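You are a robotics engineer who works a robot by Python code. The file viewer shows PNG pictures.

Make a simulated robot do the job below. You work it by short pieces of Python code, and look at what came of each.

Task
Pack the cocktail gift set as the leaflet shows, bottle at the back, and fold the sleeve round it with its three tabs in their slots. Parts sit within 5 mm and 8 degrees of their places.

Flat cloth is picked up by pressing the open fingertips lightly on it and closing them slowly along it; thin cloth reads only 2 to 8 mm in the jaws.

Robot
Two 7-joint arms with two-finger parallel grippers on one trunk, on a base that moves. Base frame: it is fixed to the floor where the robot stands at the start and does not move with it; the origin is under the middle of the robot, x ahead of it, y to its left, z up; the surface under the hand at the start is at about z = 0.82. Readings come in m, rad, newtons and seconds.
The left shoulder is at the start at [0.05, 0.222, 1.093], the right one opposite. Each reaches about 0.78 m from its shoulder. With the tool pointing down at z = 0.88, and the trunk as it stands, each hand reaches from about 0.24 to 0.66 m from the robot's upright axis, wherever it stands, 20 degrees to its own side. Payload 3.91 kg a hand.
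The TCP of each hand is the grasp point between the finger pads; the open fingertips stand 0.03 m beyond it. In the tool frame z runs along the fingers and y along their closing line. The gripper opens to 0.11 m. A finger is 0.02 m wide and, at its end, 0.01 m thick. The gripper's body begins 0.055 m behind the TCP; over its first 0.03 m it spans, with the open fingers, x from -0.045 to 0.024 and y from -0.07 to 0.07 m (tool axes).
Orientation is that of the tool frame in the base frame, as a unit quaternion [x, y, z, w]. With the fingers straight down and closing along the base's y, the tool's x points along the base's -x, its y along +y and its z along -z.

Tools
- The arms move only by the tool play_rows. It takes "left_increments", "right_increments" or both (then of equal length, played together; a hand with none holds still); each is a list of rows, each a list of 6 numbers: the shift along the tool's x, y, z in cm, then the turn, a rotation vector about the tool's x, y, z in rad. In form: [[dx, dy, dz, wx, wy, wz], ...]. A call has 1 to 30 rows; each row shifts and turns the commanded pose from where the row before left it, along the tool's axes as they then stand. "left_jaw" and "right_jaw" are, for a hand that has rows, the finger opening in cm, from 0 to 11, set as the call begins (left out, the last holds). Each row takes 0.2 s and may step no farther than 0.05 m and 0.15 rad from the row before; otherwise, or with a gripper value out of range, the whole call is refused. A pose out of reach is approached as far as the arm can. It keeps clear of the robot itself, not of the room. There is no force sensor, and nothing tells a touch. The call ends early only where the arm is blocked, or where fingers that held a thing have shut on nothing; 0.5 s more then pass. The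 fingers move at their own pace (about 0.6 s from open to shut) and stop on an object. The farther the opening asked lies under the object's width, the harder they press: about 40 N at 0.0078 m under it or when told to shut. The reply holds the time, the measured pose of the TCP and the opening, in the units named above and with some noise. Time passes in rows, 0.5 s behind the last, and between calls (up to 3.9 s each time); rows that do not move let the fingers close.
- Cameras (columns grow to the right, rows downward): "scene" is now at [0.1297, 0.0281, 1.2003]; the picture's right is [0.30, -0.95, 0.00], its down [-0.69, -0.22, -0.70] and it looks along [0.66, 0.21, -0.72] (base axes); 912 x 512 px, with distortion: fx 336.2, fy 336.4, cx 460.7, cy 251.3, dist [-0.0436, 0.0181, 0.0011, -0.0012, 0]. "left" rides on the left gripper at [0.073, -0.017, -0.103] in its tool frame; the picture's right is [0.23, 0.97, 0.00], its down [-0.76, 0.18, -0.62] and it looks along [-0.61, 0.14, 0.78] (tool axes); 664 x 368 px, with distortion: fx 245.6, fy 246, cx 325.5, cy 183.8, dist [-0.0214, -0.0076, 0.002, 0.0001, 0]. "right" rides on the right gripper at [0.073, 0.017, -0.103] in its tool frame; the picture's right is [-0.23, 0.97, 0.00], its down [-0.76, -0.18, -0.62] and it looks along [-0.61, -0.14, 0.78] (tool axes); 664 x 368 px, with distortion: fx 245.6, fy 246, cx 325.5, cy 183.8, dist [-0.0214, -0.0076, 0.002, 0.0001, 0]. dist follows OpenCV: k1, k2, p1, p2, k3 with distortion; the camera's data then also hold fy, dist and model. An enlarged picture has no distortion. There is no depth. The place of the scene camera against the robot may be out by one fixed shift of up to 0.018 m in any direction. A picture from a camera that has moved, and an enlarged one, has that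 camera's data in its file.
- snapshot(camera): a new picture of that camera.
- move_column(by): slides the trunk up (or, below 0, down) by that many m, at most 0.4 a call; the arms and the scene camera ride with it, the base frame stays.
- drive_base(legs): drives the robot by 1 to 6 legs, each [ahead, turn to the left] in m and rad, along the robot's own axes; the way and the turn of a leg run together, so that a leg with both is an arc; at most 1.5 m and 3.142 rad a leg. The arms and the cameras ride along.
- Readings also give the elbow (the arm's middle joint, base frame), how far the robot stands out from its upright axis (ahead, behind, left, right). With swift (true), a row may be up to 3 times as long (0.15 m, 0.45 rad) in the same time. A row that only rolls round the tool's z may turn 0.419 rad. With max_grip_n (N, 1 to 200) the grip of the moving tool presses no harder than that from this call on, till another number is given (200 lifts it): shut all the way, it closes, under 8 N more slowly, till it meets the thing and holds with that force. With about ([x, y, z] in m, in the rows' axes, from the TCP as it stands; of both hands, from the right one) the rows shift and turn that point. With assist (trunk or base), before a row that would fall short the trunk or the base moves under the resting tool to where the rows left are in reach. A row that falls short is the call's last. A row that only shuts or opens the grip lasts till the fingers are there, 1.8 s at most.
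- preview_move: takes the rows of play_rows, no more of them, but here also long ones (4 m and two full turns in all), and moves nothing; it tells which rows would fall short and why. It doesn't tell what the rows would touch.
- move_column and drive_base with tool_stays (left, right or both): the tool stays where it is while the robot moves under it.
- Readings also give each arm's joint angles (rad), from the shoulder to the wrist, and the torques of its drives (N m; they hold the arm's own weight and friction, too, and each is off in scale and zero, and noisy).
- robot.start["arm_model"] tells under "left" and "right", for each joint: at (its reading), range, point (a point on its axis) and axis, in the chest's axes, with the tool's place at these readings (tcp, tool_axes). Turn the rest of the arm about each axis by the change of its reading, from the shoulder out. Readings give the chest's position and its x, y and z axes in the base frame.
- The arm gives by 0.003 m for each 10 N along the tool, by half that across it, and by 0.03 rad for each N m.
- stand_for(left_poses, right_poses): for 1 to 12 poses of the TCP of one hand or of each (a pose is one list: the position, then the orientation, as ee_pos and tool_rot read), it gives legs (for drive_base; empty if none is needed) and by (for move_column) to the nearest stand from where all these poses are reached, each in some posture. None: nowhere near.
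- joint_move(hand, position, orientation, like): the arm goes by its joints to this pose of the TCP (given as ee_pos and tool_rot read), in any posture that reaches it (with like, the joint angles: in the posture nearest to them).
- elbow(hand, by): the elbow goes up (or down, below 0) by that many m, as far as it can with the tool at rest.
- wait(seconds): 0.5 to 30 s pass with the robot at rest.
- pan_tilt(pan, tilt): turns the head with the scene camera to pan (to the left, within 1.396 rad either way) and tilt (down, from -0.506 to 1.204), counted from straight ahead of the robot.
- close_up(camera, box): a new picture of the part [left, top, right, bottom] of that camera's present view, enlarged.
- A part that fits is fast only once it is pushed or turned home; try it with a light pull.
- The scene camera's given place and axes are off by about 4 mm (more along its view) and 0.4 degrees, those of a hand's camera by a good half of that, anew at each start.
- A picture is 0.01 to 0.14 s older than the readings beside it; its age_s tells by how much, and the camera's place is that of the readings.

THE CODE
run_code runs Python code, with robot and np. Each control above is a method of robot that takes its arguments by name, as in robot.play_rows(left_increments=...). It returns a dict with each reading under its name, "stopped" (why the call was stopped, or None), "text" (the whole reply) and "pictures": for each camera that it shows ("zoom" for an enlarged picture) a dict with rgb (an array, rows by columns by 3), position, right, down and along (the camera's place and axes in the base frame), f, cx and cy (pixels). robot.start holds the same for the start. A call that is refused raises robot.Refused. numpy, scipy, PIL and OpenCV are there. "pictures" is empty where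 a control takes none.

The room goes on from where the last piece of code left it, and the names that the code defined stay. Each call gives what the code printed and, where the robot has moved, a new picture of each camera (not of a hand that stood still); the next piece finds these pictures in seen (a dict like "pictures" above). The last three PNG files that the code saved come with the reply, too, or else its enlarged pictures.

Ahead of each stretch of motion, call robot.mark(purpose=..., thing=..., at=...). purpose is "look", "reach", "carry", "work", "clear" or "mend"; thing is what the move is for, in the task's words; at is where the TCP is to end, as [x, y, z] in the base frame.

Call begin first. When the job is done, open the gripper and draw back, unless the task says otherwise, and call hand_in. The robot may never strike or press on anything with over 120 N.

Request:
begin()

```text
The code runs in /workdir/runs/start0.
t: 0.0
left_ee_pos: [0.3171, 0.382, 1.0686]
left_tool_rot: [0.0, 1.0, 0.001, 0.0]
left_opening: 0.1101
left_joint angles: [0.119, 1.97, 0.208, 1.993, 2.072, -1.689, 0.471]
left_joint torques: [4.31, 6.68, 4.89, -2.68, 0.03, 0.0, 0.01]
left_elbow: [0.0562, 0.4951, 1.2166]
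right_ee_pos: [0.3401, 0.0239, 1.1014]
right_tool_rot: [0.001, 1.0, 0.0, 0.0]
right_opening: 0.1102
right_joint angles: [1.854, 0.133, -1.203, 1.635, -1.244, 1.941, -1.525]
right_joint torques: [10.83, 1.09, 4.15, -2.19, 0.02, -0.22, 0.02]
right_elbow: [0.3343, -0.2421, 1.1819]
trunk travel left (down, up): [-0.335, 0.148]
robot x, y, heading: [-0.0012, 0.0008, -0.001]
stands out: [0.401, 0.293, 0.566, 0.302]
chest position: [0.0006, 0.0007, 1.0932]
chest axes: [[1.0, 0.0, 0.0], [0.0, 1.0, 0.0], [0.0, 0.0, 1.0]]
head pan, tilt: [0.304, 0.801]
at 0 s; pictures: scene, right, left
```

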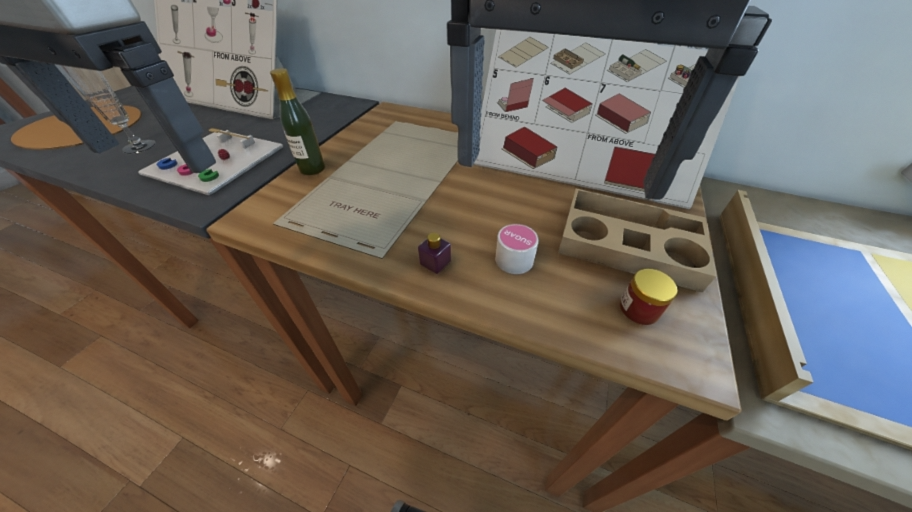

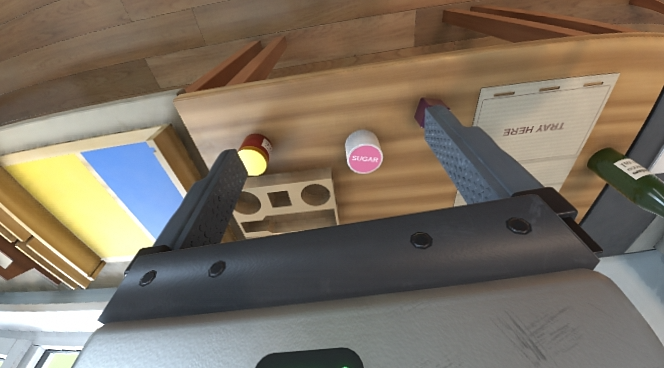

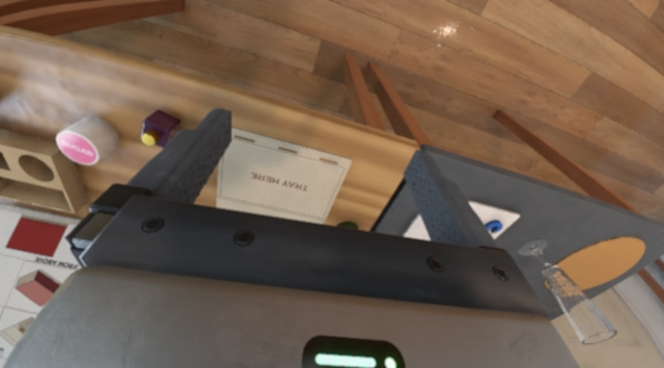

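```python
from PIL import Image
import cv2
print(robot.start.keys())
print(robot.start["arm_model"])
def save(p,name):
    Image.fromarray(p['rgb']).save(name)
r=robot.close_up(camera="scene",box=[460,20,740,220]); save(r['pictures']['zoom'],'a.png'); print(r['pictures']['zoom']['rgb'].shape, {k:v for k,v in r['pictures']['zoom'].items() if k!='rgb'})
r=robot.close_up(camera="scene",box=[260,100,480,270]); save(r['pictures']['zoom'],'b.png')
r=robot.close_up(camera="scene",box=[540,170,740,340]); save(r['pictures']['zoom'],'c.png')
print({k:v for k,v in robot.start['pictures']['scene'].items() if k!='rgb'})
```

```text
dict_keys(['stopped', 'text', 't', 'left_ee_pos', 'left_tool_rot', 'left_opening', 'left_joint angles', 'left_joint torques', 'left_elbow', 'right_ee_pos', 'right_tool_rot', 'right_opening', 'right_joint angles', 'right_joint torques', 'right_elbow', 'trunk travel left (down, up)', 'robot x, y, heading', 'stands out', 'chest position', 'chest axes', 'head pan, tilt', 'pictures', 'arm_model'])
{'left': {'at': [0.11868, 1.97083, 0.20682, 1.99282, 2.07223, -1.68948, 0.47159], 'range': [[-1.15192, 2.96706], [-0.40143, 2.56563], [-2.56563, 2.56563], [0.03491, 2.51327], [-2.86234, 2.86234], [-2.00713, 2.00713], [-3.00197, 3.00197]], 'point': [[0.05, 0.1578, 0.0], [0.05, 0.2222, 0.0], [0.0459, 0.3045, 0.0345], [0.0553, 0.4947, 0.1212], [0.1438, 0.4694, 0.1416], [0.3171, 0.3812, 0.1649], [0.3171, 0.3812, 0.1099]], 'axis': [[0.0, -1.0, 0.0], [0.993, 0.0, 0.1184], [0.0461, -0.921, -0.3867], [0.3106, 0.3812, -0.8708], [-0.885, 0.4503, -0.1186], [-0.4535, -0.8913, 0.0002], [-0.0002, 0.0003, 1.0]], 'slides': [False, False, False, False, False, False, False], 'tcp': [0.3171, 0.3812, -0.0251], 'tool_axes': [[-1.0, -0.0009, -0.0002], [-0.0009, 1.0, -0.0003], [0.0002, -0.0003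, -1.0]]}, 'right': {'at': [1.85267, 0.13282, -1.20306, 1.63485, -1.2439, 1.94046, -1.52559], 'range': [[-1.15192, 2.96706], [-0.40143, 2.56563], [-2.56563, 2.56563], [0.03491, 2.51327], [-2.86234, 2.86234], [-2.00713, 2.00713], [-3.00197, 3.00197]], 'point': [[0.05, -0.1578, 0.0], [0.05, -0.2222, 0.0], [0.135, -0.2341, 0.0246], [0.3337, -0.2432, 0.0896], [0.3489, -0.1588, 0.1289], [0.3406, 0.0236, 0.1997], [0.3406, 0.0236, 0.1447]], 'axis': [[0.0, -1.0, 0.0], [0.2782, 0.0, -0.9605], [0.9521, -0.1325, 0.2757], [-0.3053, -0.3563, 0.8831], [-0.0422, 0.9315, 0.3613], [-0.999, -0.0452, 0.0], [0.0, 0.0001, -1.0]], 'slides': [False, False, False, False, False, False, False], 'tcp': [0.3406, 0.0236, 0.0097], 'tool_axes': [[-1.0, -0.0001, 0.0], [-0.0001, 1.0, 0.0001], [0.0, 0.0001, -1.0]]}}
(514, 912, 3) {'position': array([0.1297, 0.0281, 1.2003]), 'right': array([ 0.2994, -0.9541,  0.    ]), 'down': array([-0.6853, -0.2151, -0.6958]), 'along': array([ 0.6639,  0.2083, -0.7183]), 'f': 832.8, 'cx': 99.5, 'cy': 591.3, 'age_s': 0.108}
{'position': array([0.1297, 0.0281, 1.2003]), 'right': array([ 0.2994, -0.9541,  0.    ]), 'down': array([-0.6853, -0.2151, -0.6958]), 'along': array([ 0.6639,  0.2083, -0.7183]), 'f': 336.2, 'cx': 460.7, 'cy': 251.3, 'fy': 336.4, 'dist': array([-0.0436,  0.0181,  0.0011, -0.0012,  0.    ]), 'model': 'radial', 'age_s': 0.108}
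at 0 s; pictures: a.png, b.png, c.png
```

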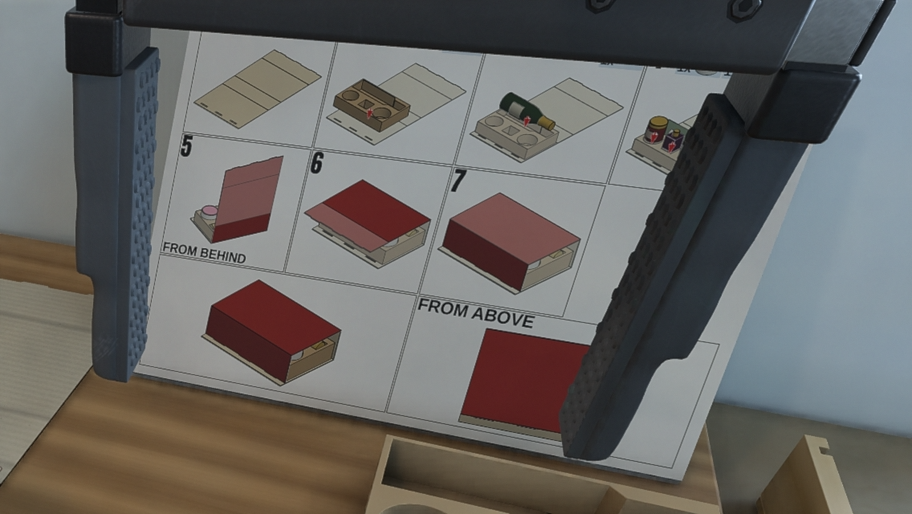

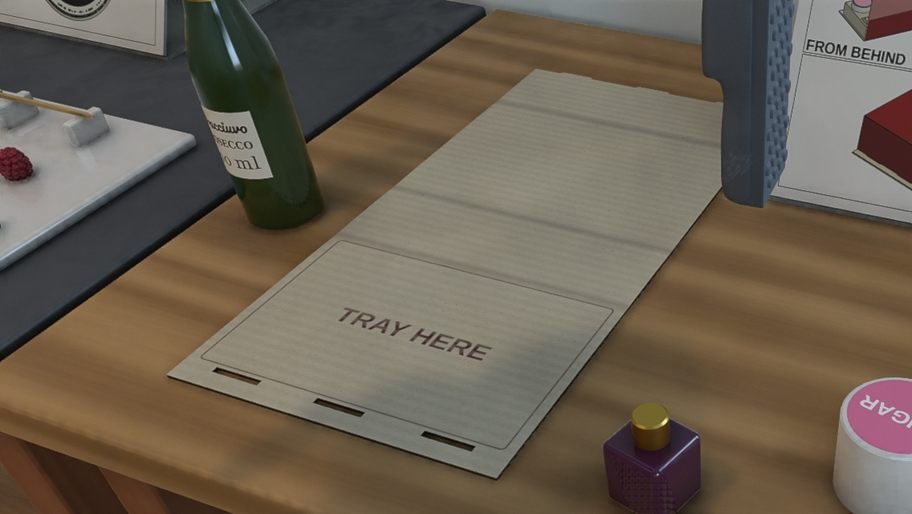

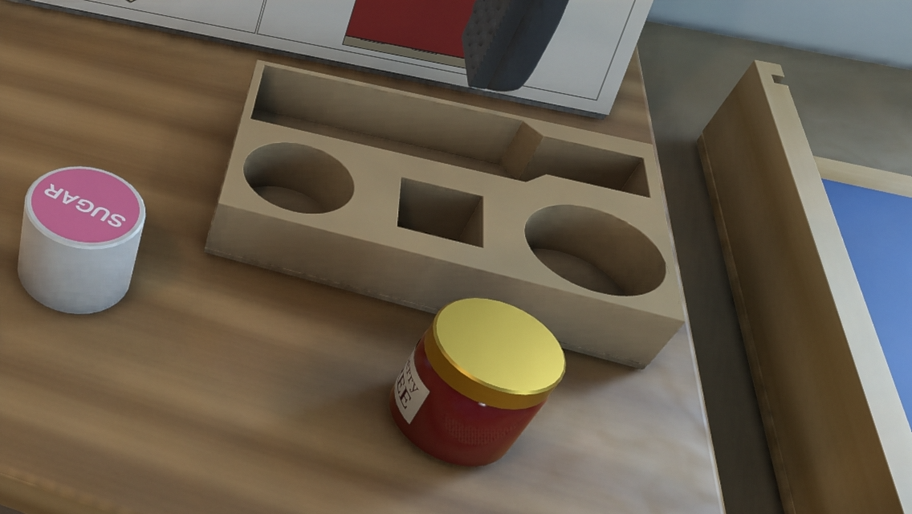

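```python
r=robot.close_up(camera="scene",box=[490,25,610,90]); save(r['pictures']['zoom'],'a.png')
r=robot.close_up(camera="scene",box=[600,30,720,100]); save(r['pictures']['zoom'],'b.png')
r=robot.close_up(camera="scene",box=[480,65,660,180]); save(r['pictures']['zoom'],'c.png')
```

```text
at 0 s; pictures: a.png, b.png, c.png
```

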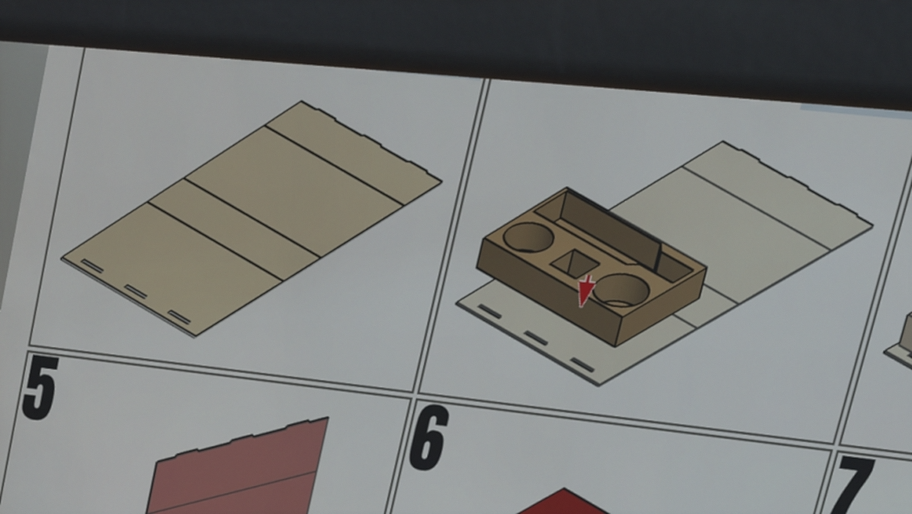

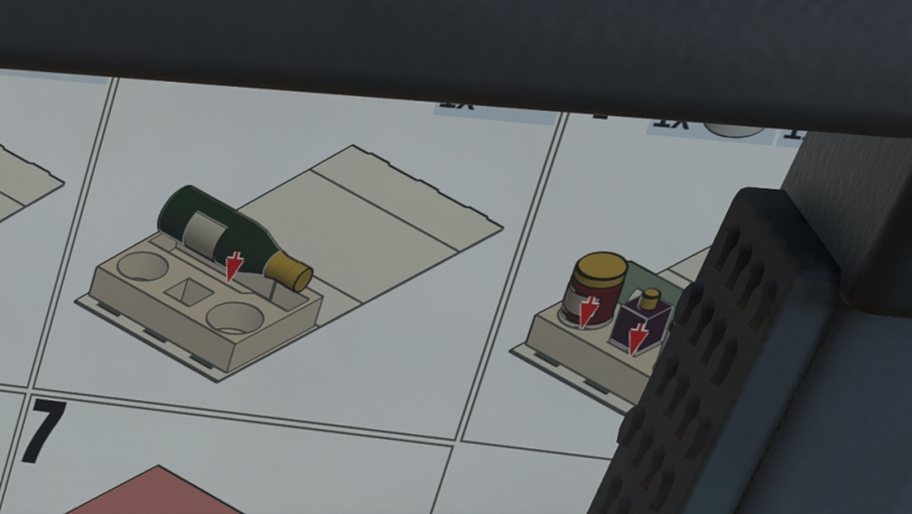

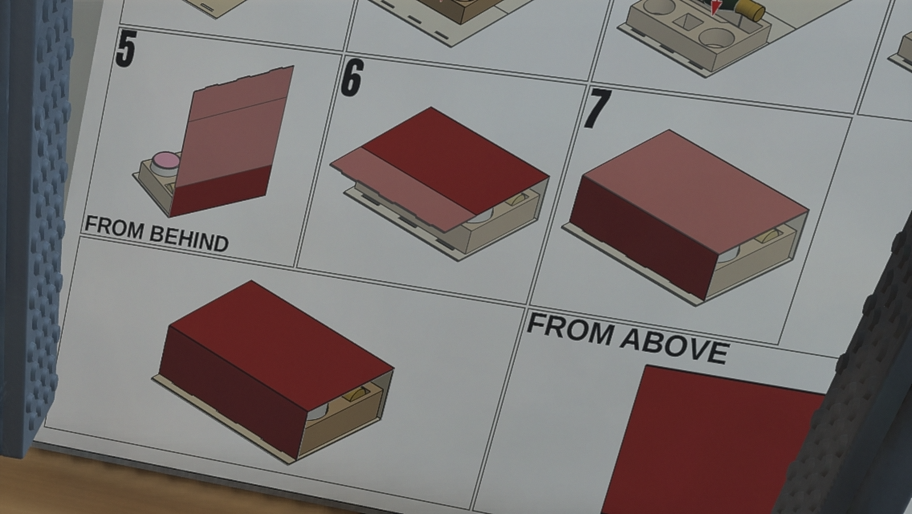

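```python
from scipy.spatial.transform import Rotation as Rot
from scipy.optimize import least_squares
np.set_printoptions(precision=4,suppress=True,linewidth=160)
def ray(p,u,v):
    if 'dist' in p and p['dist'] is not None:
        K=np.array([[p['f'],0,p['cx']],[0,p.get('fy',p['f']),p['cy']],[0,0,1.]])
        x,y=cv2.undistortPointsIter(np.array([[[u,v]]],float),K,np.array(p['dist'],float),None,None,(cv2.TERM_CRITERIA_COUNT|cv2.TERM_CRITERIA_EPS,100,1e-9))[0,0]
    else:
        x=(u-p['cx'])/p['f']; y=(v-p['cy'])/p['f']
    d=np.array(p['along'])+x*np.array(p['right'])+y*np.array(p['down'])
    return np.array(p['position'],float),d/np.linalg.norm(d)
def onz(p,u,v,z):
    o,d=ray(p,u,v); return o+d*(z-o[2])/d[2]
def onplane(p,u,v,ax,val):
    o,d=ray(p,u,v); return o+d*(val-o[ax])/d[ax]
def tri(*obs):
    A=np.zeros((3,3));b=np.zeros(3);rs=[]
    for p,u,v in obs:
        o,d=ray(p,u,v);M=np.eye(3)-np.outer(d,d);A+=M;b+=M@o;rs.append((o,M))
    x=np.linalg.solve(A,b)
    return x,[round(float(np.linalg.norm(M@(x-o))),4) for o,M in rs]
def proj(p,X):
    X=np.atleast_2d(np.array(X,float))-np.array(p['position'])
    z=X@np.array(p['along']); x=X@np.array(p['right'])/z; y=X@np.array(p['down'])/z
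    if 'dist' in p and p['dist'] is not None:
        k1,k2,p1,p2,k3=p['dist']; r2=x*x+y*y; f=1+k1*r2+k2*r2**2+k3*r2**3
        x,y=x*f+2*p1*x*y+p2*(r2+2*x*x), y*f+p1*(r2+2*y*y)+2*p2*x*y
    return np.stack([p['f']*x+p['cx'],p.get('fy',p['f'])*y+p['cy']],1)
def zoom(cam,box,name=None):
    p=robot.close_up(camera=cam,box=[int(b) for b in box])['pictures']['zoom']
    if name: save(p,name)
    return p
S0=robot.start['pictures']
zs=zoom('scene',[260,100,480,270])
zt=zoom('scene',[540,170,740,340])
zr=zoom('right',[440,55,650,215],'a.png')
zl=zoom('left',[200,115,370,235],'b.png')
zr2=zoom('right',[215,120,400,245],'c.png')
```

```text
at 0 s; pictures: a.png, b.png, c.png
```

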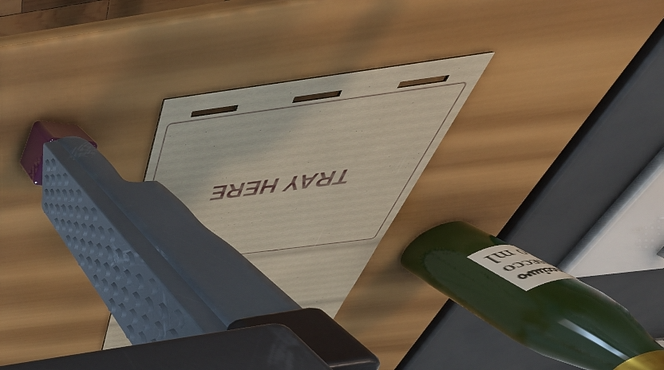

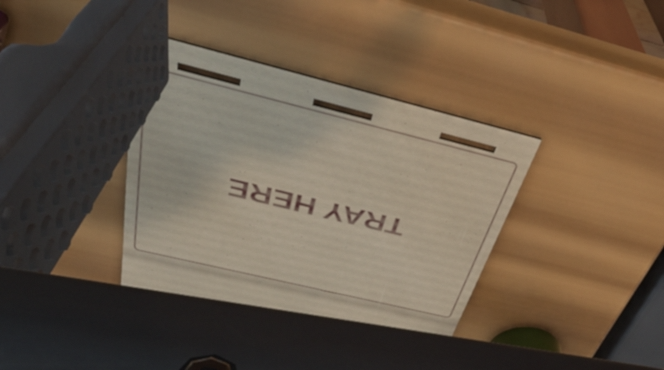

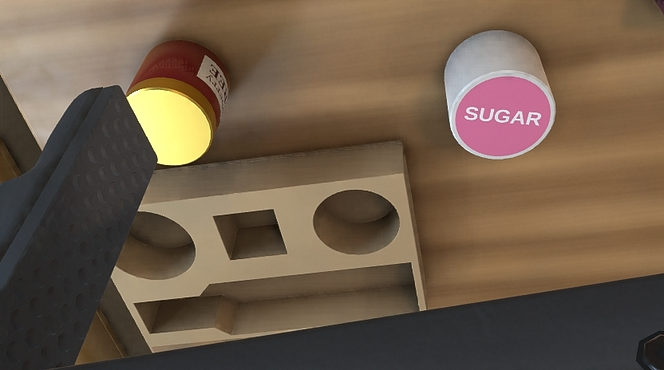

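```python
pts={'FL':[(zs,168,376),(zr,494,52),(zl,541,139)],
'FR':[(zs,498,478),(zr,163,99)],
'sl':[(zs,237,376),(zr,423,81),(zl,468,143)],
'sm':[(zs,339,407),(zr,317,96),(zl,343,109)],
'sr':[(zs,448,441),(zr,214,111),(zl,209,74)],
'oBL':[(zs,339,239),(zr,376,239),(zl,450,318)],
'oBR':[(zs,614,310),(zl,134,249)],
'trayFLtop':[(zt,217,204),(zr2,404,173)],
'trayFLbot':[(zt,205,251),(zr2,402,141)],
'sqFL':[(zt,398,226),(zr2,274,209)],
'sqFR':[(zt,483,247),(zr2,213,215)],
'sqBL':[(zt,401,177),(zr2,288,254)],
'sqBR':[(zt,483,196),(zr2,230,260)],
'sugar':[(zt,84,205),(zr2,503,115)],
}
for k,o in pts.items():
    print(k,tri(*o), 'hands only', tri(*o[1:]) if len(o)==3 else '', '\n    z=.82:',[onz(*a,0.82)[:2] for a in o])
```

```text
FL (array([0.4474, 0.459 , 0.8272]), [0.0055, 0.0027, 0.003]) hands only (array([0.4492, 0.4571, 0.8293]), [0.0001, 0.0001]) 
    z=.82: [array([0.4471, 0.4672]), array([0.4538, 0.4675]), array([0.4547, 0.4597])]
FR (array([0.4409, 0.256 , 0.8077]), [0.0004, 0.0004]) hands only  
    z=.82: [array([0.4313, 0.2493]), array([0.4355, 0.2489])]
sl (array([0.4583, 0.421 , 0.8277]), [0.0052, 0.0021, 0.0031]) hands only (array([0.4601, 0.4195, 0.8293]), [0.0004, 0.0004]) 
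    z=.82: [array([0.459 , 0.4292]), array([0.4644, 0.4286]), array([0.4664, 0.4211])]
sm (array([0.4532, 0.3523, 0.8271]), [0.0046, 0.0019, 0.0028]) hands only (array([0.4547, 0.3511, 0.8287]), [0.0004, 0.0004]) 
    z=.82: [array([0.4537, 0.3585]), array([0.4587, 0.3581]), array([0.4606, 0.3508])]
sr (array([0.4485, 0.2833, 0.8261]), [0.0047, 0.0017, 0.0031]) hands only (array([0.45  , 0.2822, 0.8282]), [0.0006, 0.0006]) 
    z=.82: [array([0.4479, 0.2874]), array([0.4533, 0.2872]), array([0.4556, 0.2803])]
oBL (array([0.5937, 0.4413, 0.8288]), [0.0048, 0.0032, 0.0018]) hands only (array([0.5961, 0.4403, 0.8292]), [0.0007, 0.0007]) 
    z=.82: [array([0.5983, 0.4513]), array([0.6051, 0.4508]), array([0.6045, 0.4422])]
oBR (array([0.578 , 0.2421, 0.827 ]), [0.0032, 0.0032]) hands only  
    z=.82: [array([0.5815, 0.2453]), array([0.5893, 0.2383])]
trayFLtop (array([ 0.5399, -0.0103,  0.8404]), [0.0004, 0.0004]) hands only  
    z=.82: [array([ 0.563, -0.012]), array([ 0.5552, -0.0136])]
trayFLbot (array([ 0.5398, -0.0111,  0.8049]), [0.0002, 0.0002]) hands only  
    z=.82: [array([ 0.5241, -0.0095]), array([ 0.5295, -0.0093])]
sqFL (array([ 0.5473, -0.0994,  0.8434]), [0.0001, 0.0001]) hands only  
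    z=.82: [array([ 0.5748, -0.1078]), array([ 0.5655, -0.1084])]
sqFR (array([ 0.5405, -0.1383,  0.8468]), [0.0001, 0.0001]) hands only  
    z=.82: [array([ 0.5715, -0.1507]), array([ 0.561 , -0.1517])]
sqBL (array([ 0.5884, -0.1026,  0.8429]), [0.0005, 0.0005]) hands only  
    z=.82: [array([ 0.6174, -0.1104]), array([ 0.6089, -0.1122])]
sqBR (array([ 0.5828, -0.1425,  0.845 ]), [0.0005, 0.0005]) hands only  
    z=.82: [array([ 0.6143, -0.154 ]), array([ 0.605 , -0.1558])]
sugar (array([0.4992, 0.0554, 0.8578]), [0.0001, 0.0001]) hands only  
    z=.82: [array([0.54  , 0.0586]), array([0.5245, 0.0568])]
at 0 s; pictures: none, as the robot has not moved
```

```python
z1=zoom('scene',[350,110,470,190],'a.png')
z2=zoom('scene',[360,180,460,260],'b.png')
z3=zoom('scene',[265,160,375,250],'c.png')
```

```text
at 0 s; pictures: a.png, b.png, c.png
```

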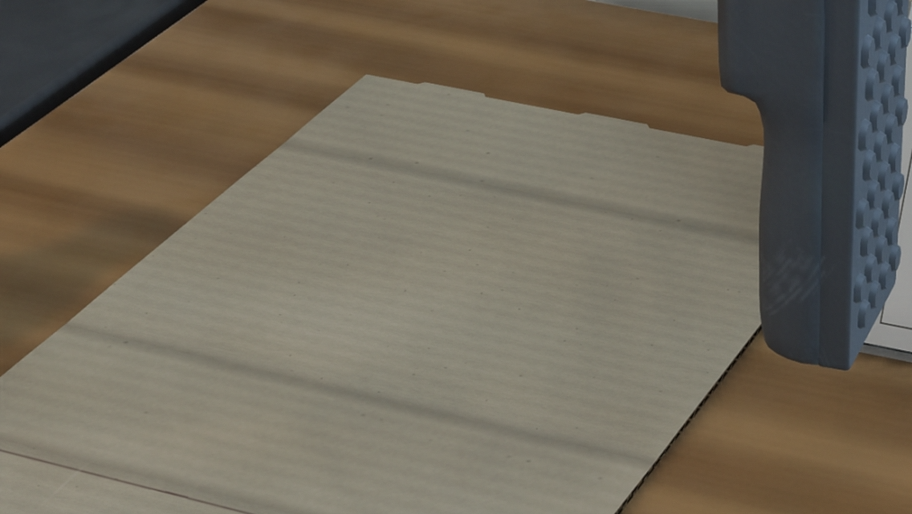

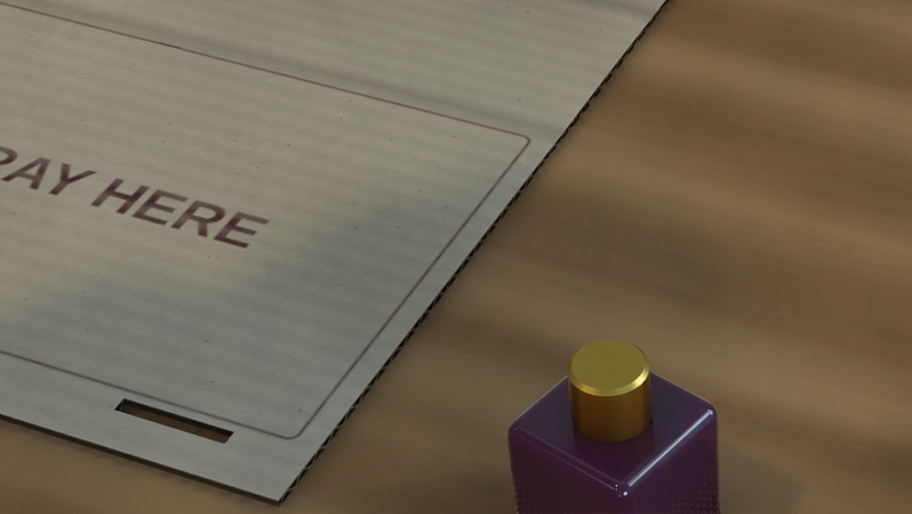

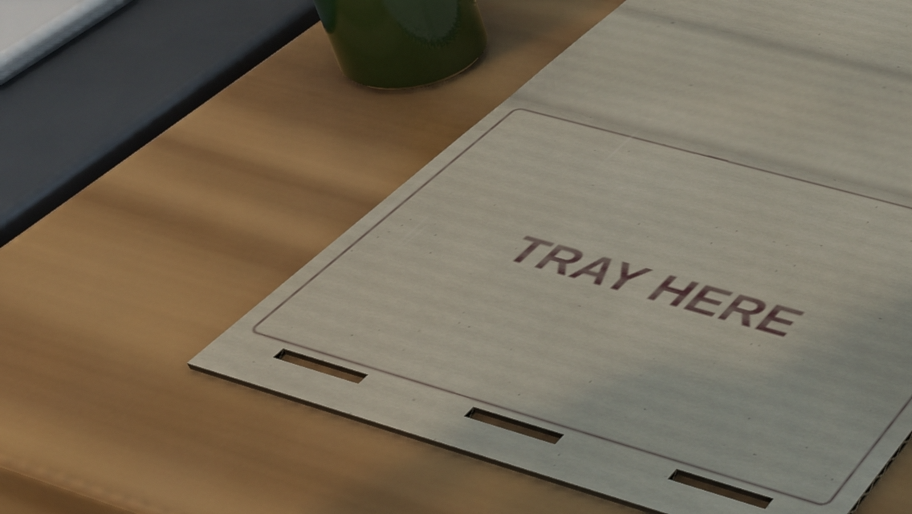

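```python
from scipy.ndimage import map_coordinates, gaussian_filter
def edge_pts(p,a,b,n=25,w=6,chan=None,sign=0,sig=0.8):
    im=p['rgb'].astype(float)
    a=np.array(a,float);b=np.array(b,float);t=(b-a)/np.linalg.norm(b-a);nrm=np.array([-t[1],t[0]])
    ims=[gaussian_filter(im[...,c],sig) for c in range(3)]
    out=[]
    s=np.arange(-w,w+.01,0.1)
    for f in np.linspace(0.05,0.95,n):
        c=a+(b-a)*f
        prof=np.zeros((3,len(s)))
        for k in (-2,-1,0,1,2):
            P=c[None]+s[:,None]*nrm[None]+k*t[None]
            for ch in range(3): prof[ch]+=map_coordinates(ims[ch],[P[:,1],P[:,0]],order=3,mode='nearest',prefilter=False)
        g=np.gradient(prof,axis=1)
        m=np.sqrt((g**2).sum(0)) if sign==0 else sign*g.sum(0)
        out.append(c+s[np.argmax(m)]*nrm)
    return np.array(out)
def fitline(P):
    P=np.array(P)
    for _ in range(3):
        c=P.mean(0);u,s,vt=np.linalg.svd(P-c);d=vt[0];e=(P-c)@vt[1]
        k=np.abs(e)<max(2*np.std(e),1e-9)
        if k.sum()>4:P=P[k]
    return c,d,np.std(e)
for nm,p,a,b in [('base',z3,(189,364),(510,98)),('back',z3,(515,94),(620,4)),('top',z1,(72,320),(282,145)),('front',z1,(287,141),(366,75)),('Rbase',z2,(279,500),(560,136)),('Rback',z2,(565,130),(665,2)),('Rtop',z1,(655,465),(759,327))]:
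    P=edge_pts(p,a,b,w=4)
    W=np.array([onz(p,u,v,0.822)[:2] for u,v in P])
    c,d,e=fitline(W); d=d*np.sign(d[0])
    print(nm,W[0],W[-1],np.degrees(np.arctan2(d[1],d[0])),e)
for nm,p,a in [('c1',z3,(510,99)),('c2',z1,(68,325)),('c3',z1,(285,143)),('end',z1,(366,75)),('tab1a',z1,(422,82)),('tab1b',z1,(484,93)),('tab2a',z1,(583,113)),('tab2b',z1,(648,124)),('c2R',z1,(655,466))]:
    print(nm,onz(p,*a,0.822))
```

```text
base [0.4533 0.4666] [0.5918 0.4552] -4.591346373414651 2.632937539083798e-05
back [0.6065 0.454 ] [0.6642 0.4493] -4.6817189016715 0.00011648877290322302
top [0.6756 0.4482] [0.797  0.4384] -4.6107704334552215 4.0962299928457035e-05
front [0.811  0.4373] [0.8653 0.4332] -4.367667756553986 6.657109235572883e-05
Rbase [0.4363 0.2485] [0.574  0.2376] -4.519891768308012 2.8395872015489102e-05
Rback [0.5895 0.2364] [0.6521 0.2314] -4.568263837760335 5.109287005245191e-05
Rtop [0.6521 0.2313] [0.7297 0.2254] -4.418357261200376 2.405390492794532e-05
c1 [0.5995 0.4531 0.822 ]
c2 [0.6656 0.4474 0.822 ]
c3 [0.8059 0.4369 0.822 ]
end [0.8679 0.4323 0.822 ]
tab1a [0.8689 0.4085 0.822 ]
tab1b [0.8673 0.3812 0.822 ]
tab2a [0.863  0.3378 0.822 ]
tab2b [0.8618 0.3106 0.822 ]
c2R [0.647  0.2306 0.822 ]
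at 0 s; pictures: none, as the robot has not moved
```

```python
sc=S0['scene']
for nm,a,z in [('legL foot',(356,403),0),('legL2 foot',(328,391),0),('legR foot',(553,493),0),('tableFL',(208,229),.82),('tableFR',(741,409),.82),('tableBL',(380,102),.82),('tableBR',(700,180),.82),('base.15',(400,503),.15),('base.3',(400,503),.3),('leafL',(474,166),.82),('leafR',(692,209),.82),('bottle',(312,168),.82),('bitters',(436,264),.82),('jar',(641,310),.82),('glass',(140,147),.82),('plate',(212,194),.82),('plate2',(283,146),.82),('leaf2',(275,119),.82)]:
    print(nm,onz(sc,*a,z))
z4=zoom('scene',[330,440,480,512],'a.png')
z5=zoom('scene',[230,60,390,185],'b.png')
z6=zoom('scene',[0,0,260,190],'c.png')
```

```text
legL foot [0.4289 0.5038 0.    ]
legL2 foot [0.4353 0.6203 0.    ]
legR foot [ 0.3707 -0.1839  0.    ]
tableFL [0.4028 0.5679 0.82  ]
tableFR [ 0.3434 -0.2295  0.82  ]
tableBL [0.9717 0.5302 0.82  ]
tableBR [ 0.8208 -0.2667  0.82  ]
base.15 [0.2034 0.2126 0.15  ]
base.3 [0.1928 0.1863 0.3   ]
leafL [0.7272 0.1863 0.82  ]
leafR [ 0.7119 -0.2345  0.82  ]
bottle [0.6202 0.5089 0.82  ]
bitters [0.4444 0.1661 0.82  ]
jar [ 0.4488 -0.1295  0.82  ]
glass [0.5818 0.9539 0.82  ]
plate [0.485 0.642 0.82 ]
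plate2 [0.6815 0.6304 0.82  ]
leaf2 [0.7958 0.7454 0.82  ]
at 0 s; pictures: a.png, b.png, c.png
```

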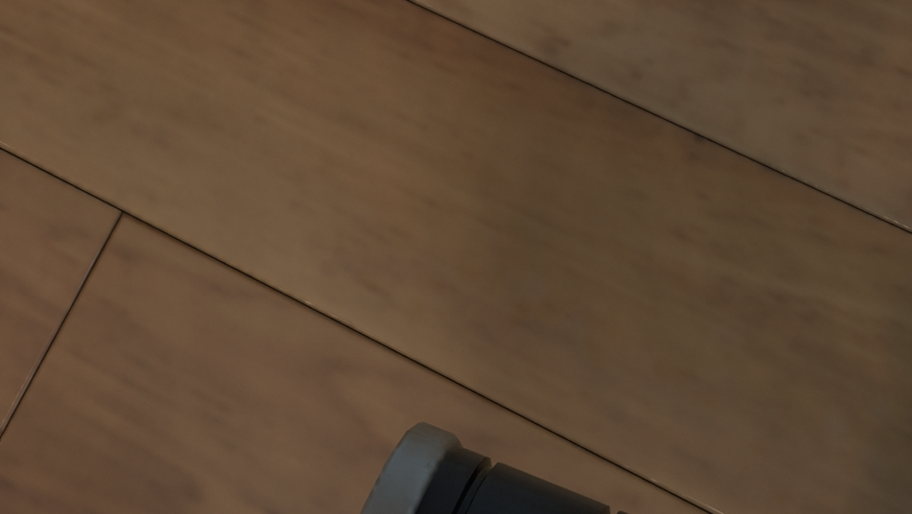

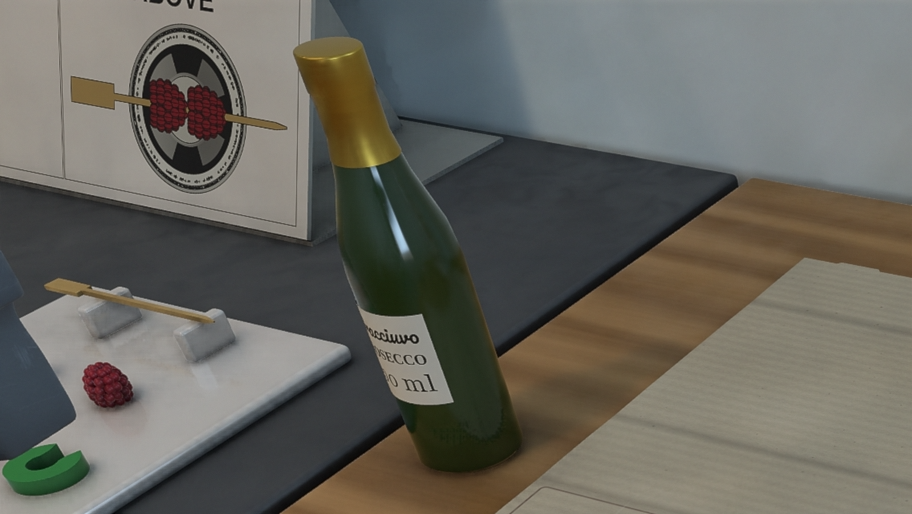

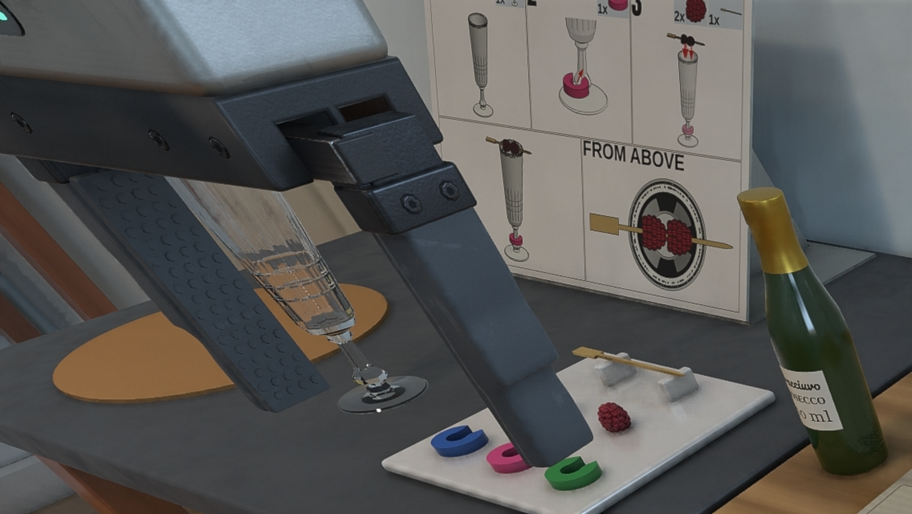

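```python
# keep sharp views from this stand for later triangulation
A={}
A['sleeve']=zs;A['tray']=zt;A['bottle']=z5
A['small']=zoom('scene',[405,210,555,290])
A['jar']=zoom('scene',[590,255,710,335])
A['tray6']=zoom('scene',[550,180,725,295])
robot.mark(purpose="look",thing="room for the base at the table",at=list(robot.start['right_ee_pos']))
r=robot.pan_tilt(pan=0.0,tilt=1.2)
print(r['text'])
```

```text
t: 1.3
left_ee_pos: [0.3171, 0.382, 1.0686]
left_tool_rot: [0.0, 1.0, 0.001, 0.0]
left_opening: 0.1101
left_joint angles: [0.119, 1.97, 0.208, 1.993, 2.072, -1.689, 0.471]
left_joint torques: [4.28, 6.76, 4.81, -2.86, 0.03, -0.01, 0.03]
left_elbow: [0.0562, 0.4951, 1.2166]
right_ee_pos: [0.3401, 0.0239, 1.1014]
right_tool_rot: [0.001, 1.0, 0.0, 0.0]
right_opening: 0.1102
right_joint angles: [1.854, 0.133, -1.203, 1.635, -1.244, 1.941, -1.525]
right_joint torques: [11.29, 0.61, 4.07, -2.41, -0.04, -0.23, 0.08]
right_elbow: [0.3343, -0.2421, 1.1819]
trunk travel left (down, up): [-0.335, 0.148]
robot x, y, heading: [-0.0012, 0.0008, -0.001]
stands out: [0.401, 0.293, 0.566, 0.302]
chest position: [0.0006, 0.0007, 1.0932]
chest axes: [[1.0, 0.0, 0.0], [0.0, 1.0, 0.0], [0.0, 0.0, 1.0]]
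head pan, tilt: [-0.002, 1.201]
at 1 s; pictures: scene, 019_zoom.png, 020_zoom.png, 021_zoom.png
```

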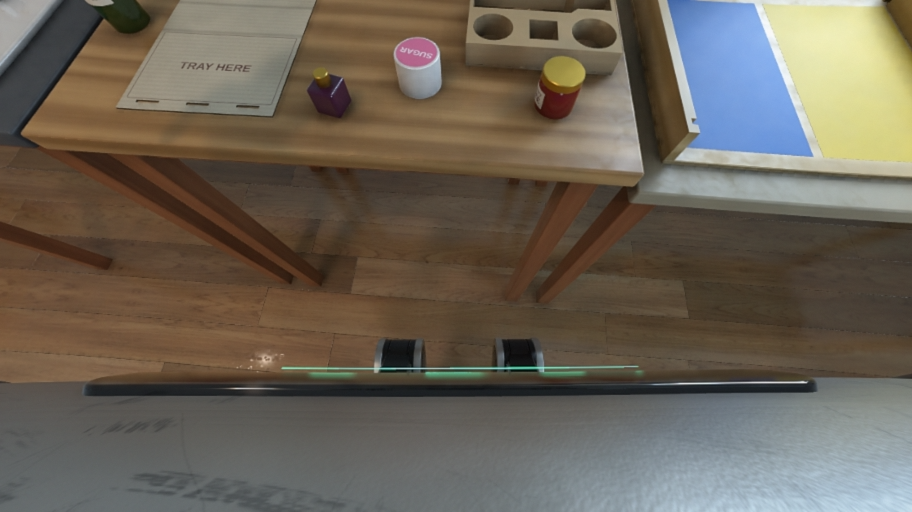

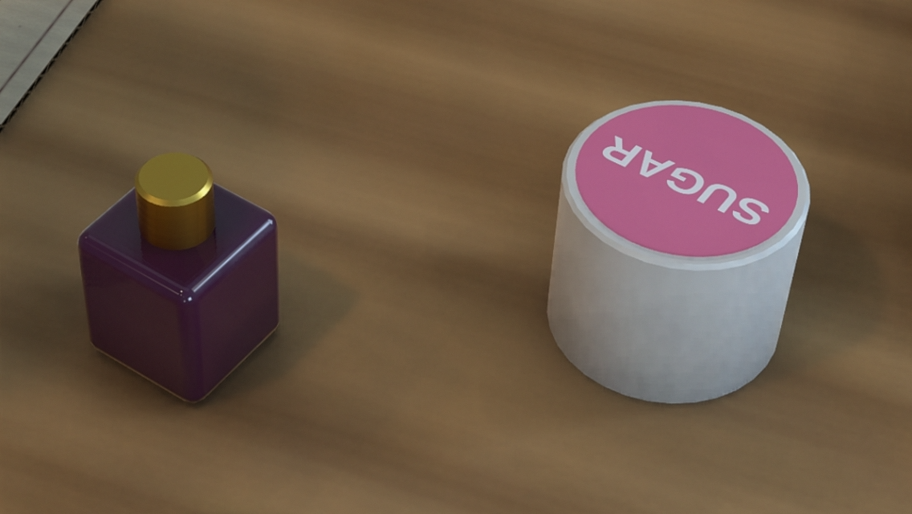

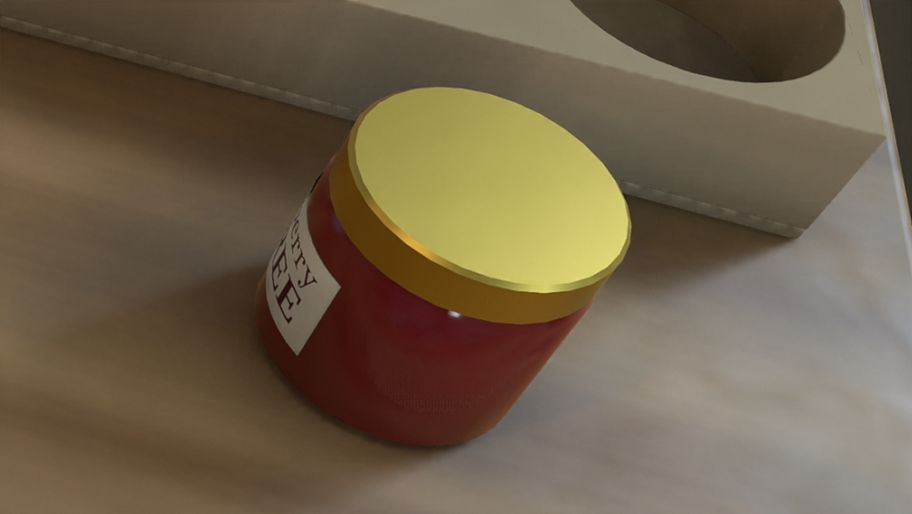

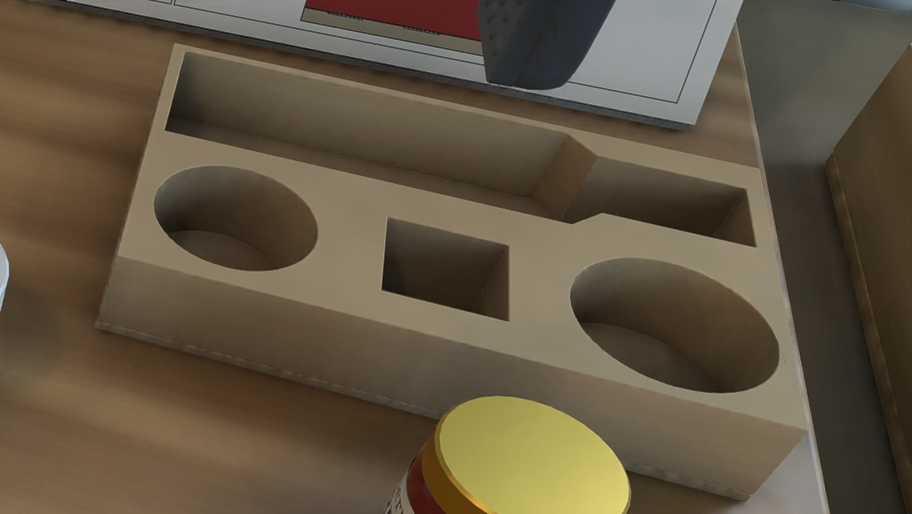

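```python
sc1=seen['scene']; print({k:v for k,v in sc1.items() if k!='rgb'})
for nm,a,zz in [('wheelL',(377,340),(.08,.15,.2)),('wheelR',(543,340),(.08,.15,.2)),('legL',(320,286),(0,)),('legL2',(290,283),(0,)),('legR',(512,301),(0,)),('legR2',(542,304),(0,)),('legLtop',(125,158),(.75,)),('chest',(450,368),(1.15,1.1))]:
    print(nm,[onz(sc1,*a,z) for z in zz])
AM=robot.start['arm_model']
def fk(hand,q,full=False):
    m=AM[hand]; R=np.eye(3); t=np.zeros(3); pts=[];axs=[]
    for i in range(7):
        p=R@np.array(m['point'][i])+t; a=R@np.array(m['axis'][i]); a/=np.linalg.norm(a); pts.append(p);axs.append(a)
        th=q[i]-m['at'][i]; K=np.array([[0,-a[2],a[1]],[a[2],0,-a[0]],[-a[1],a[0],0]]); Ri=np.eye(3)+np.sin(th)*K+(1-np.cos(th))*K@K
        R=Ri@R; t=Ri@(t-p)+p
    P=R@np.array(m['tcp'])+t; RT=R@np.array(m['tool_axes']).T
    return (P,RT,np.array(pts),np.array(axs)) if full else (P,RT)
for h in('left','right'):
    pts=np.array(AM[h]['point']); print(h,np.linalg.norm(pts[3]-pts[1]),np.linalg.norm(pts[5]-pts[3]))
    q=np.array(AM[h]['at']); 
    for q4 in (0.035,0.3,0.6,1.0,2.5):
        q[3]=q4; _,_,pp,_=fk(h,q,True); print(q4,np.linalg.norm(pp[5]-pp[1]))
    print(fk(h,np.zeros(7),True))
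```

```text
{'position': array([ 0.1029, -0.0001,  1.1686]), 'right': array([-0.0015, -1.    ,  0.    ]), 'down': array([-0.9323,  0.0014, -0.3616]), 'along': array([ 0.3616, -0.0006, -0.9323]), 'f': 336.2, 'cx': 460.7, 'cy': 251.3, 'fy': 336.4, 'dist': array([-0.0436,  0.0181,  0.0011, -0.0012,  0.    ]), 'model': 'radial', 'age_s': 0.116}
wheelL [array([0.2249, 0.2643, 0.08  ]), array([0.2171, 0.2473, 0.15  ]), array([0.2115, 0.2351, 0.2   ])]
wheelR [array([ 0.2238, -0.2611,  0.08  ]), array([ 0.2161, -0.2443,  0.15  ]), array([ 0.2105, -0.2323,  0.2   ])]
legL [array([0.423 , 0.5066, 0.    ])]
legL2 [array([0.4342, 0.6184, 0.    ])]
legR [array([ 0.3677, -0.1819,  0.    ])]
legR2 [array([ 0.3566, -0.2874,  0.    ])]
legLtop [array([0.4207, 0.5154, 0.75  ])]
chest [array([0.1035, 0.0005, 1.15  ]), array([0.1053, 0.002 , 1.1   ])]
left 0.29828472974659626 0.2886714048879798
0.035 0.5861992012206461
0.3 0.5849987167522553
0.6 0.571275141566452
1.0 0.5331209527028751
2.5 0.22283970825117932
(array([ 0.0501,  0.2222, -0.7756]), array([[-1.    , -0.    ,  0.0002],
       [-0.    ,  1.    ,  0.0001],
       [-0.0002,  0.0001, -1.    ]]), array([[ 0.05  ,  0.1578,  0.    ],
       [ 0.05  ,  0.2222,  0.    ],
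       [ 0.05  ,  0.2221, -0.0893],
       [ 0.0701,  0.2222, -0.2976],
       [ 0.0501,  0.2222, -0.3897],
       [ 0.0501,  0.2222, -0.5856],
       [ 0.0501,  0.2222, -0.6406]]), array([[ 0.    , -1.    ,  0.    ],
       [ 1.    ,  0.    , -0.    ],
       [-0.    , -0.    ,  1.    ],
       [-0.    , -1.    , -0.    ],
       [-0.0001, -0.0001,  1.    ],
       [ 0.    , -1.    , -0.0001],
       [-0.0002, -0.0001,  1.    ]]))
right 0.29825299663205396 0.2887072219394589
0.035 0.5862069599598259
0.3 0.584996838514974
0.6 0.5712623550391794
1.0 0.5330940254766213
2.5 0.22277156240496185
(array([ 0.0498, -0.2224, -0.7756]), array([[-1.    , -0.0002, -0.0001],
       [-0.0002,  1.    , -0.0001],
       [ 0.0001, -0.0001, -1.    ]]), array([[ 0.05  , -0.1578,  0.    ],
       [ 0.05  , -0.2222,  0.    ],
       [ 0.05  , -0.2223, -0.0893],
       [ 0.07  , -0.2223, -0.2976],
       [ 0.0499, -0.2223, -0.3898],
       [ 0.0499, -0.2223, -0.5856],
       [ 0.0499, -0.2223, -0.6406]]), array([[ 0.    , -1.    ,  0.    ],
       [-1.    ,  0.    , -0.0001],
       [-0.    , -0.0001, -1.    ],
       [ 0.0001, -1.    ,  0.0001],
       [-0.    , -0.0001, -1.    ],
       [ 0.0001, -1.    ,  0.0001],
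       [-0.0001, -0.0001, -1.    ]]))
at 1 s; pictures: none, as the robot has not moved
```

```python
A1={'sleeve':zoom('scene',[100,0,330,125]),'tray':zoom('scene',[440,0,660,125]),'small':zoom('scene',[290,25,460,125])}
robot.mark(purpose="reach",thing="tray and sleeve (one stand for both)",at=[0.45,0.30,1.10])
r=robot.pan_tilt(pan=-0.15,tilt=0.72)
r=robot.drive_base(legs=[[0,1.333],[0.276,0],[0.06,-1.412]])
print(r['text']); last=r
save(r['pictures']['scene'],'a.png')
```

```text
t: 11.3
left_ee_pos: [0.4621, 0.6502, 1.0677]
left_tool_rot: [0.047, 0.999, 0.001, 0.0]
left_opening: 0.1101
left_joint angles: [0.119, 1.97, 0.206, 1.995, 2.072, -1.689, 0.473]
left_joint torques: [4.19, 6.52, 4.92, -2.62, -0.02, 0.02, -0.01]
left_elbow: [0.2129, 0.7883, 1.2112]
right_ee_pos: [0.4525, 0.2939, 1.1024]
right_tool_rot: [0.045, 0.999, -0.001, 0.0]
right_opening: 0.1102
right_joint angles: [1.852, 0.133, -1.203, 1.634, -1.244, 1.939, -1.525]
right_joint torques: [11.63, 0.87, 4.37, -1.84, 0.02, -0.13, 0.13]
right_elbow: [0.4223, 0.0273, 1.1816]
trunk travel left (down, up): [-0.335, 0.148]
robot x, y, heading: [0.1093, 0.2984, -0.089]
stands out: [0.4, 0.293, 0.566, 0.302]
chest position: [0.1107, 0.3018, 1.0934]
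chest axes: [[0.9957, -0.0924, 0.0001], [0.0924, 0.9957, -0.0002], [-0.0001, 0.0002, 1.0]]
head pan, tilt: [-0.152, 0.719]
Traceback (most recent call last):
  File "code10", line 7, in <module>
    save(r['pictures']['scene'],'a.png')
         ~~~~~~~~~~~~~^^^^^^^^^
KeyError: 'scene'
at 11 s; pictures: scene, right, left, 024_zoom.png, 025_zoom.png, 026_zoom.png
```

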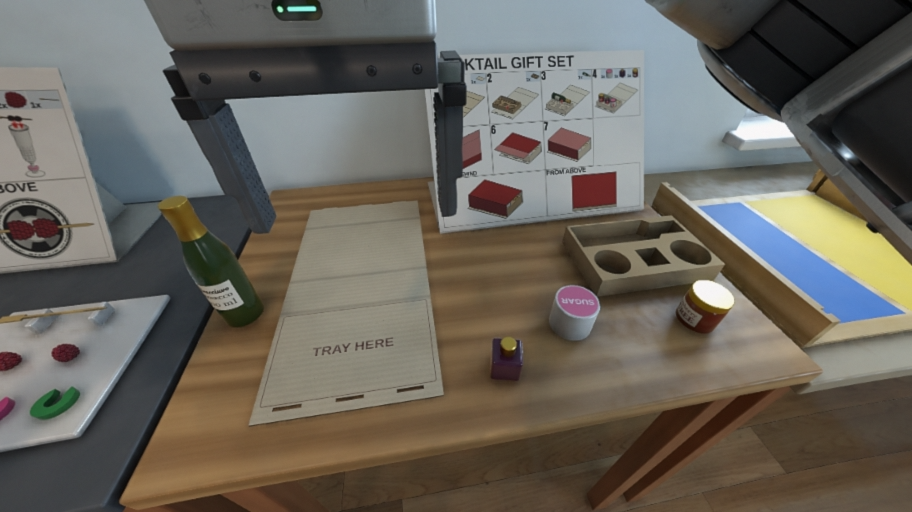

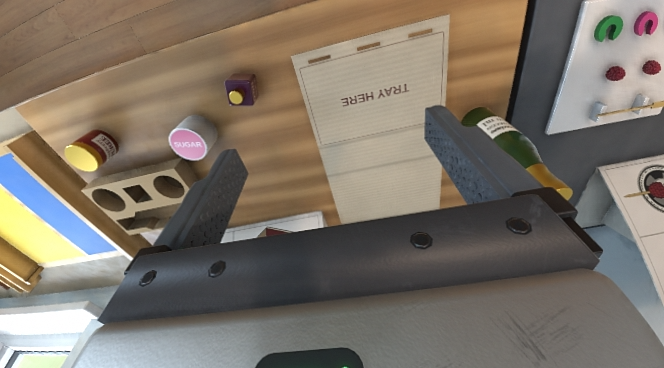

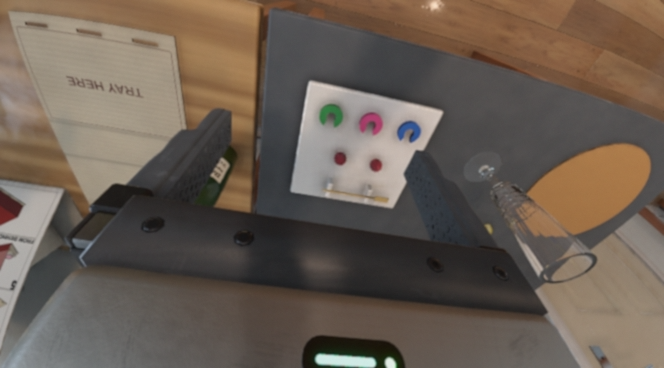

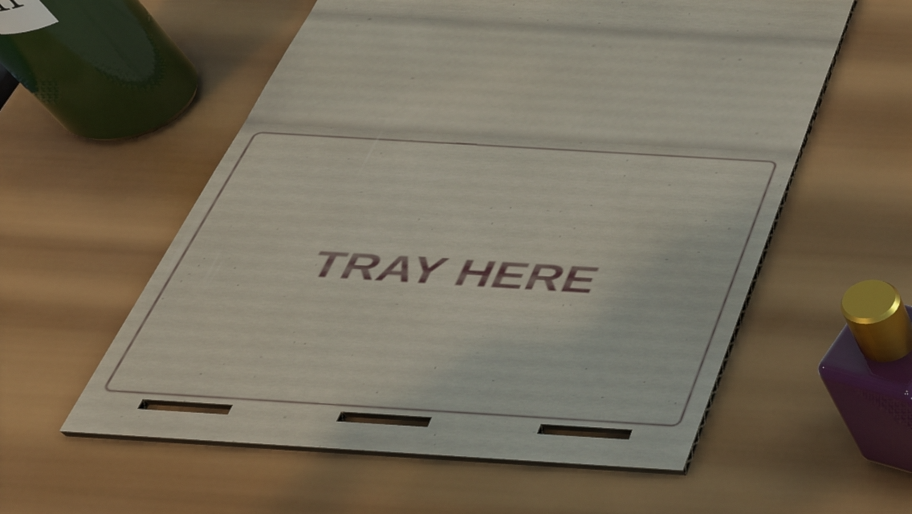

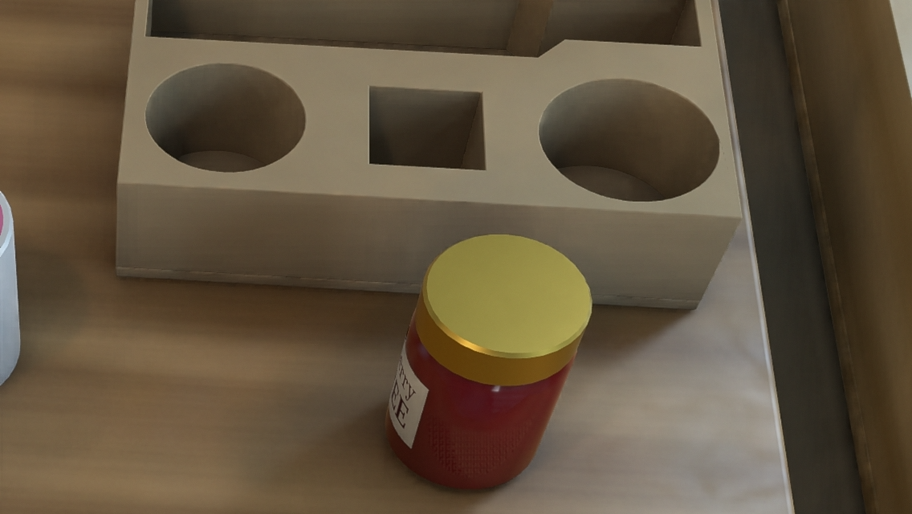

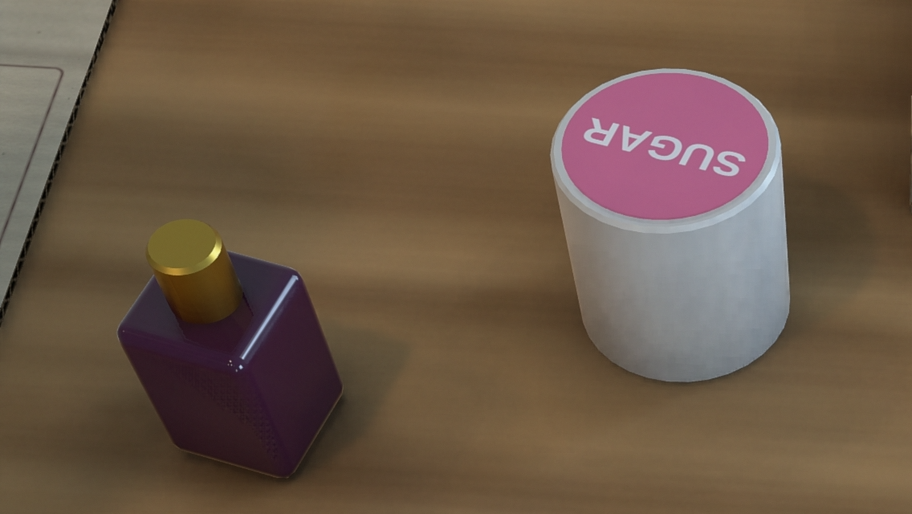

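```python
B=dict(seen)
zoom('scene',[540,62,645,122],'a.png')
B['sleeve']=zoom('scene',[230,285,470,430],'b.png')
B['tray']=zoom('scene',[540,205,750,345],'c.png')
for i in range(4):
    s=robot.snapshot(camera='scene'); print(s.keys(), s['pictures']['scene']['position'], s['pictures']['scene']['along'])
```

```text
dict_keys(['stopped', 'text', 'taken', 'pictures']) [0.2463 0.2732 1.2082] [ 0.7299 -0.1818 -0.6589]
dict_keys(['stopped', 'text', 'taken', 'pictures']) [0.2463 0.2732 1.2082] [ 0.7299 -0.1818 -0.6589]
dict_keys(['stopped', 'text', 'taken', 'pictures']) [0.2463 0.2732 1.2082] [ 0.7299 -0.1818 -0.6589]
dict_keys(['stopped', 'text', 'taken', 'pictures']) [0.2463 0.2732 1.2082] [ 0.7299 -0.1818 -0.6589]
at 11 s; pictures: a.png, b.png, c.png
```

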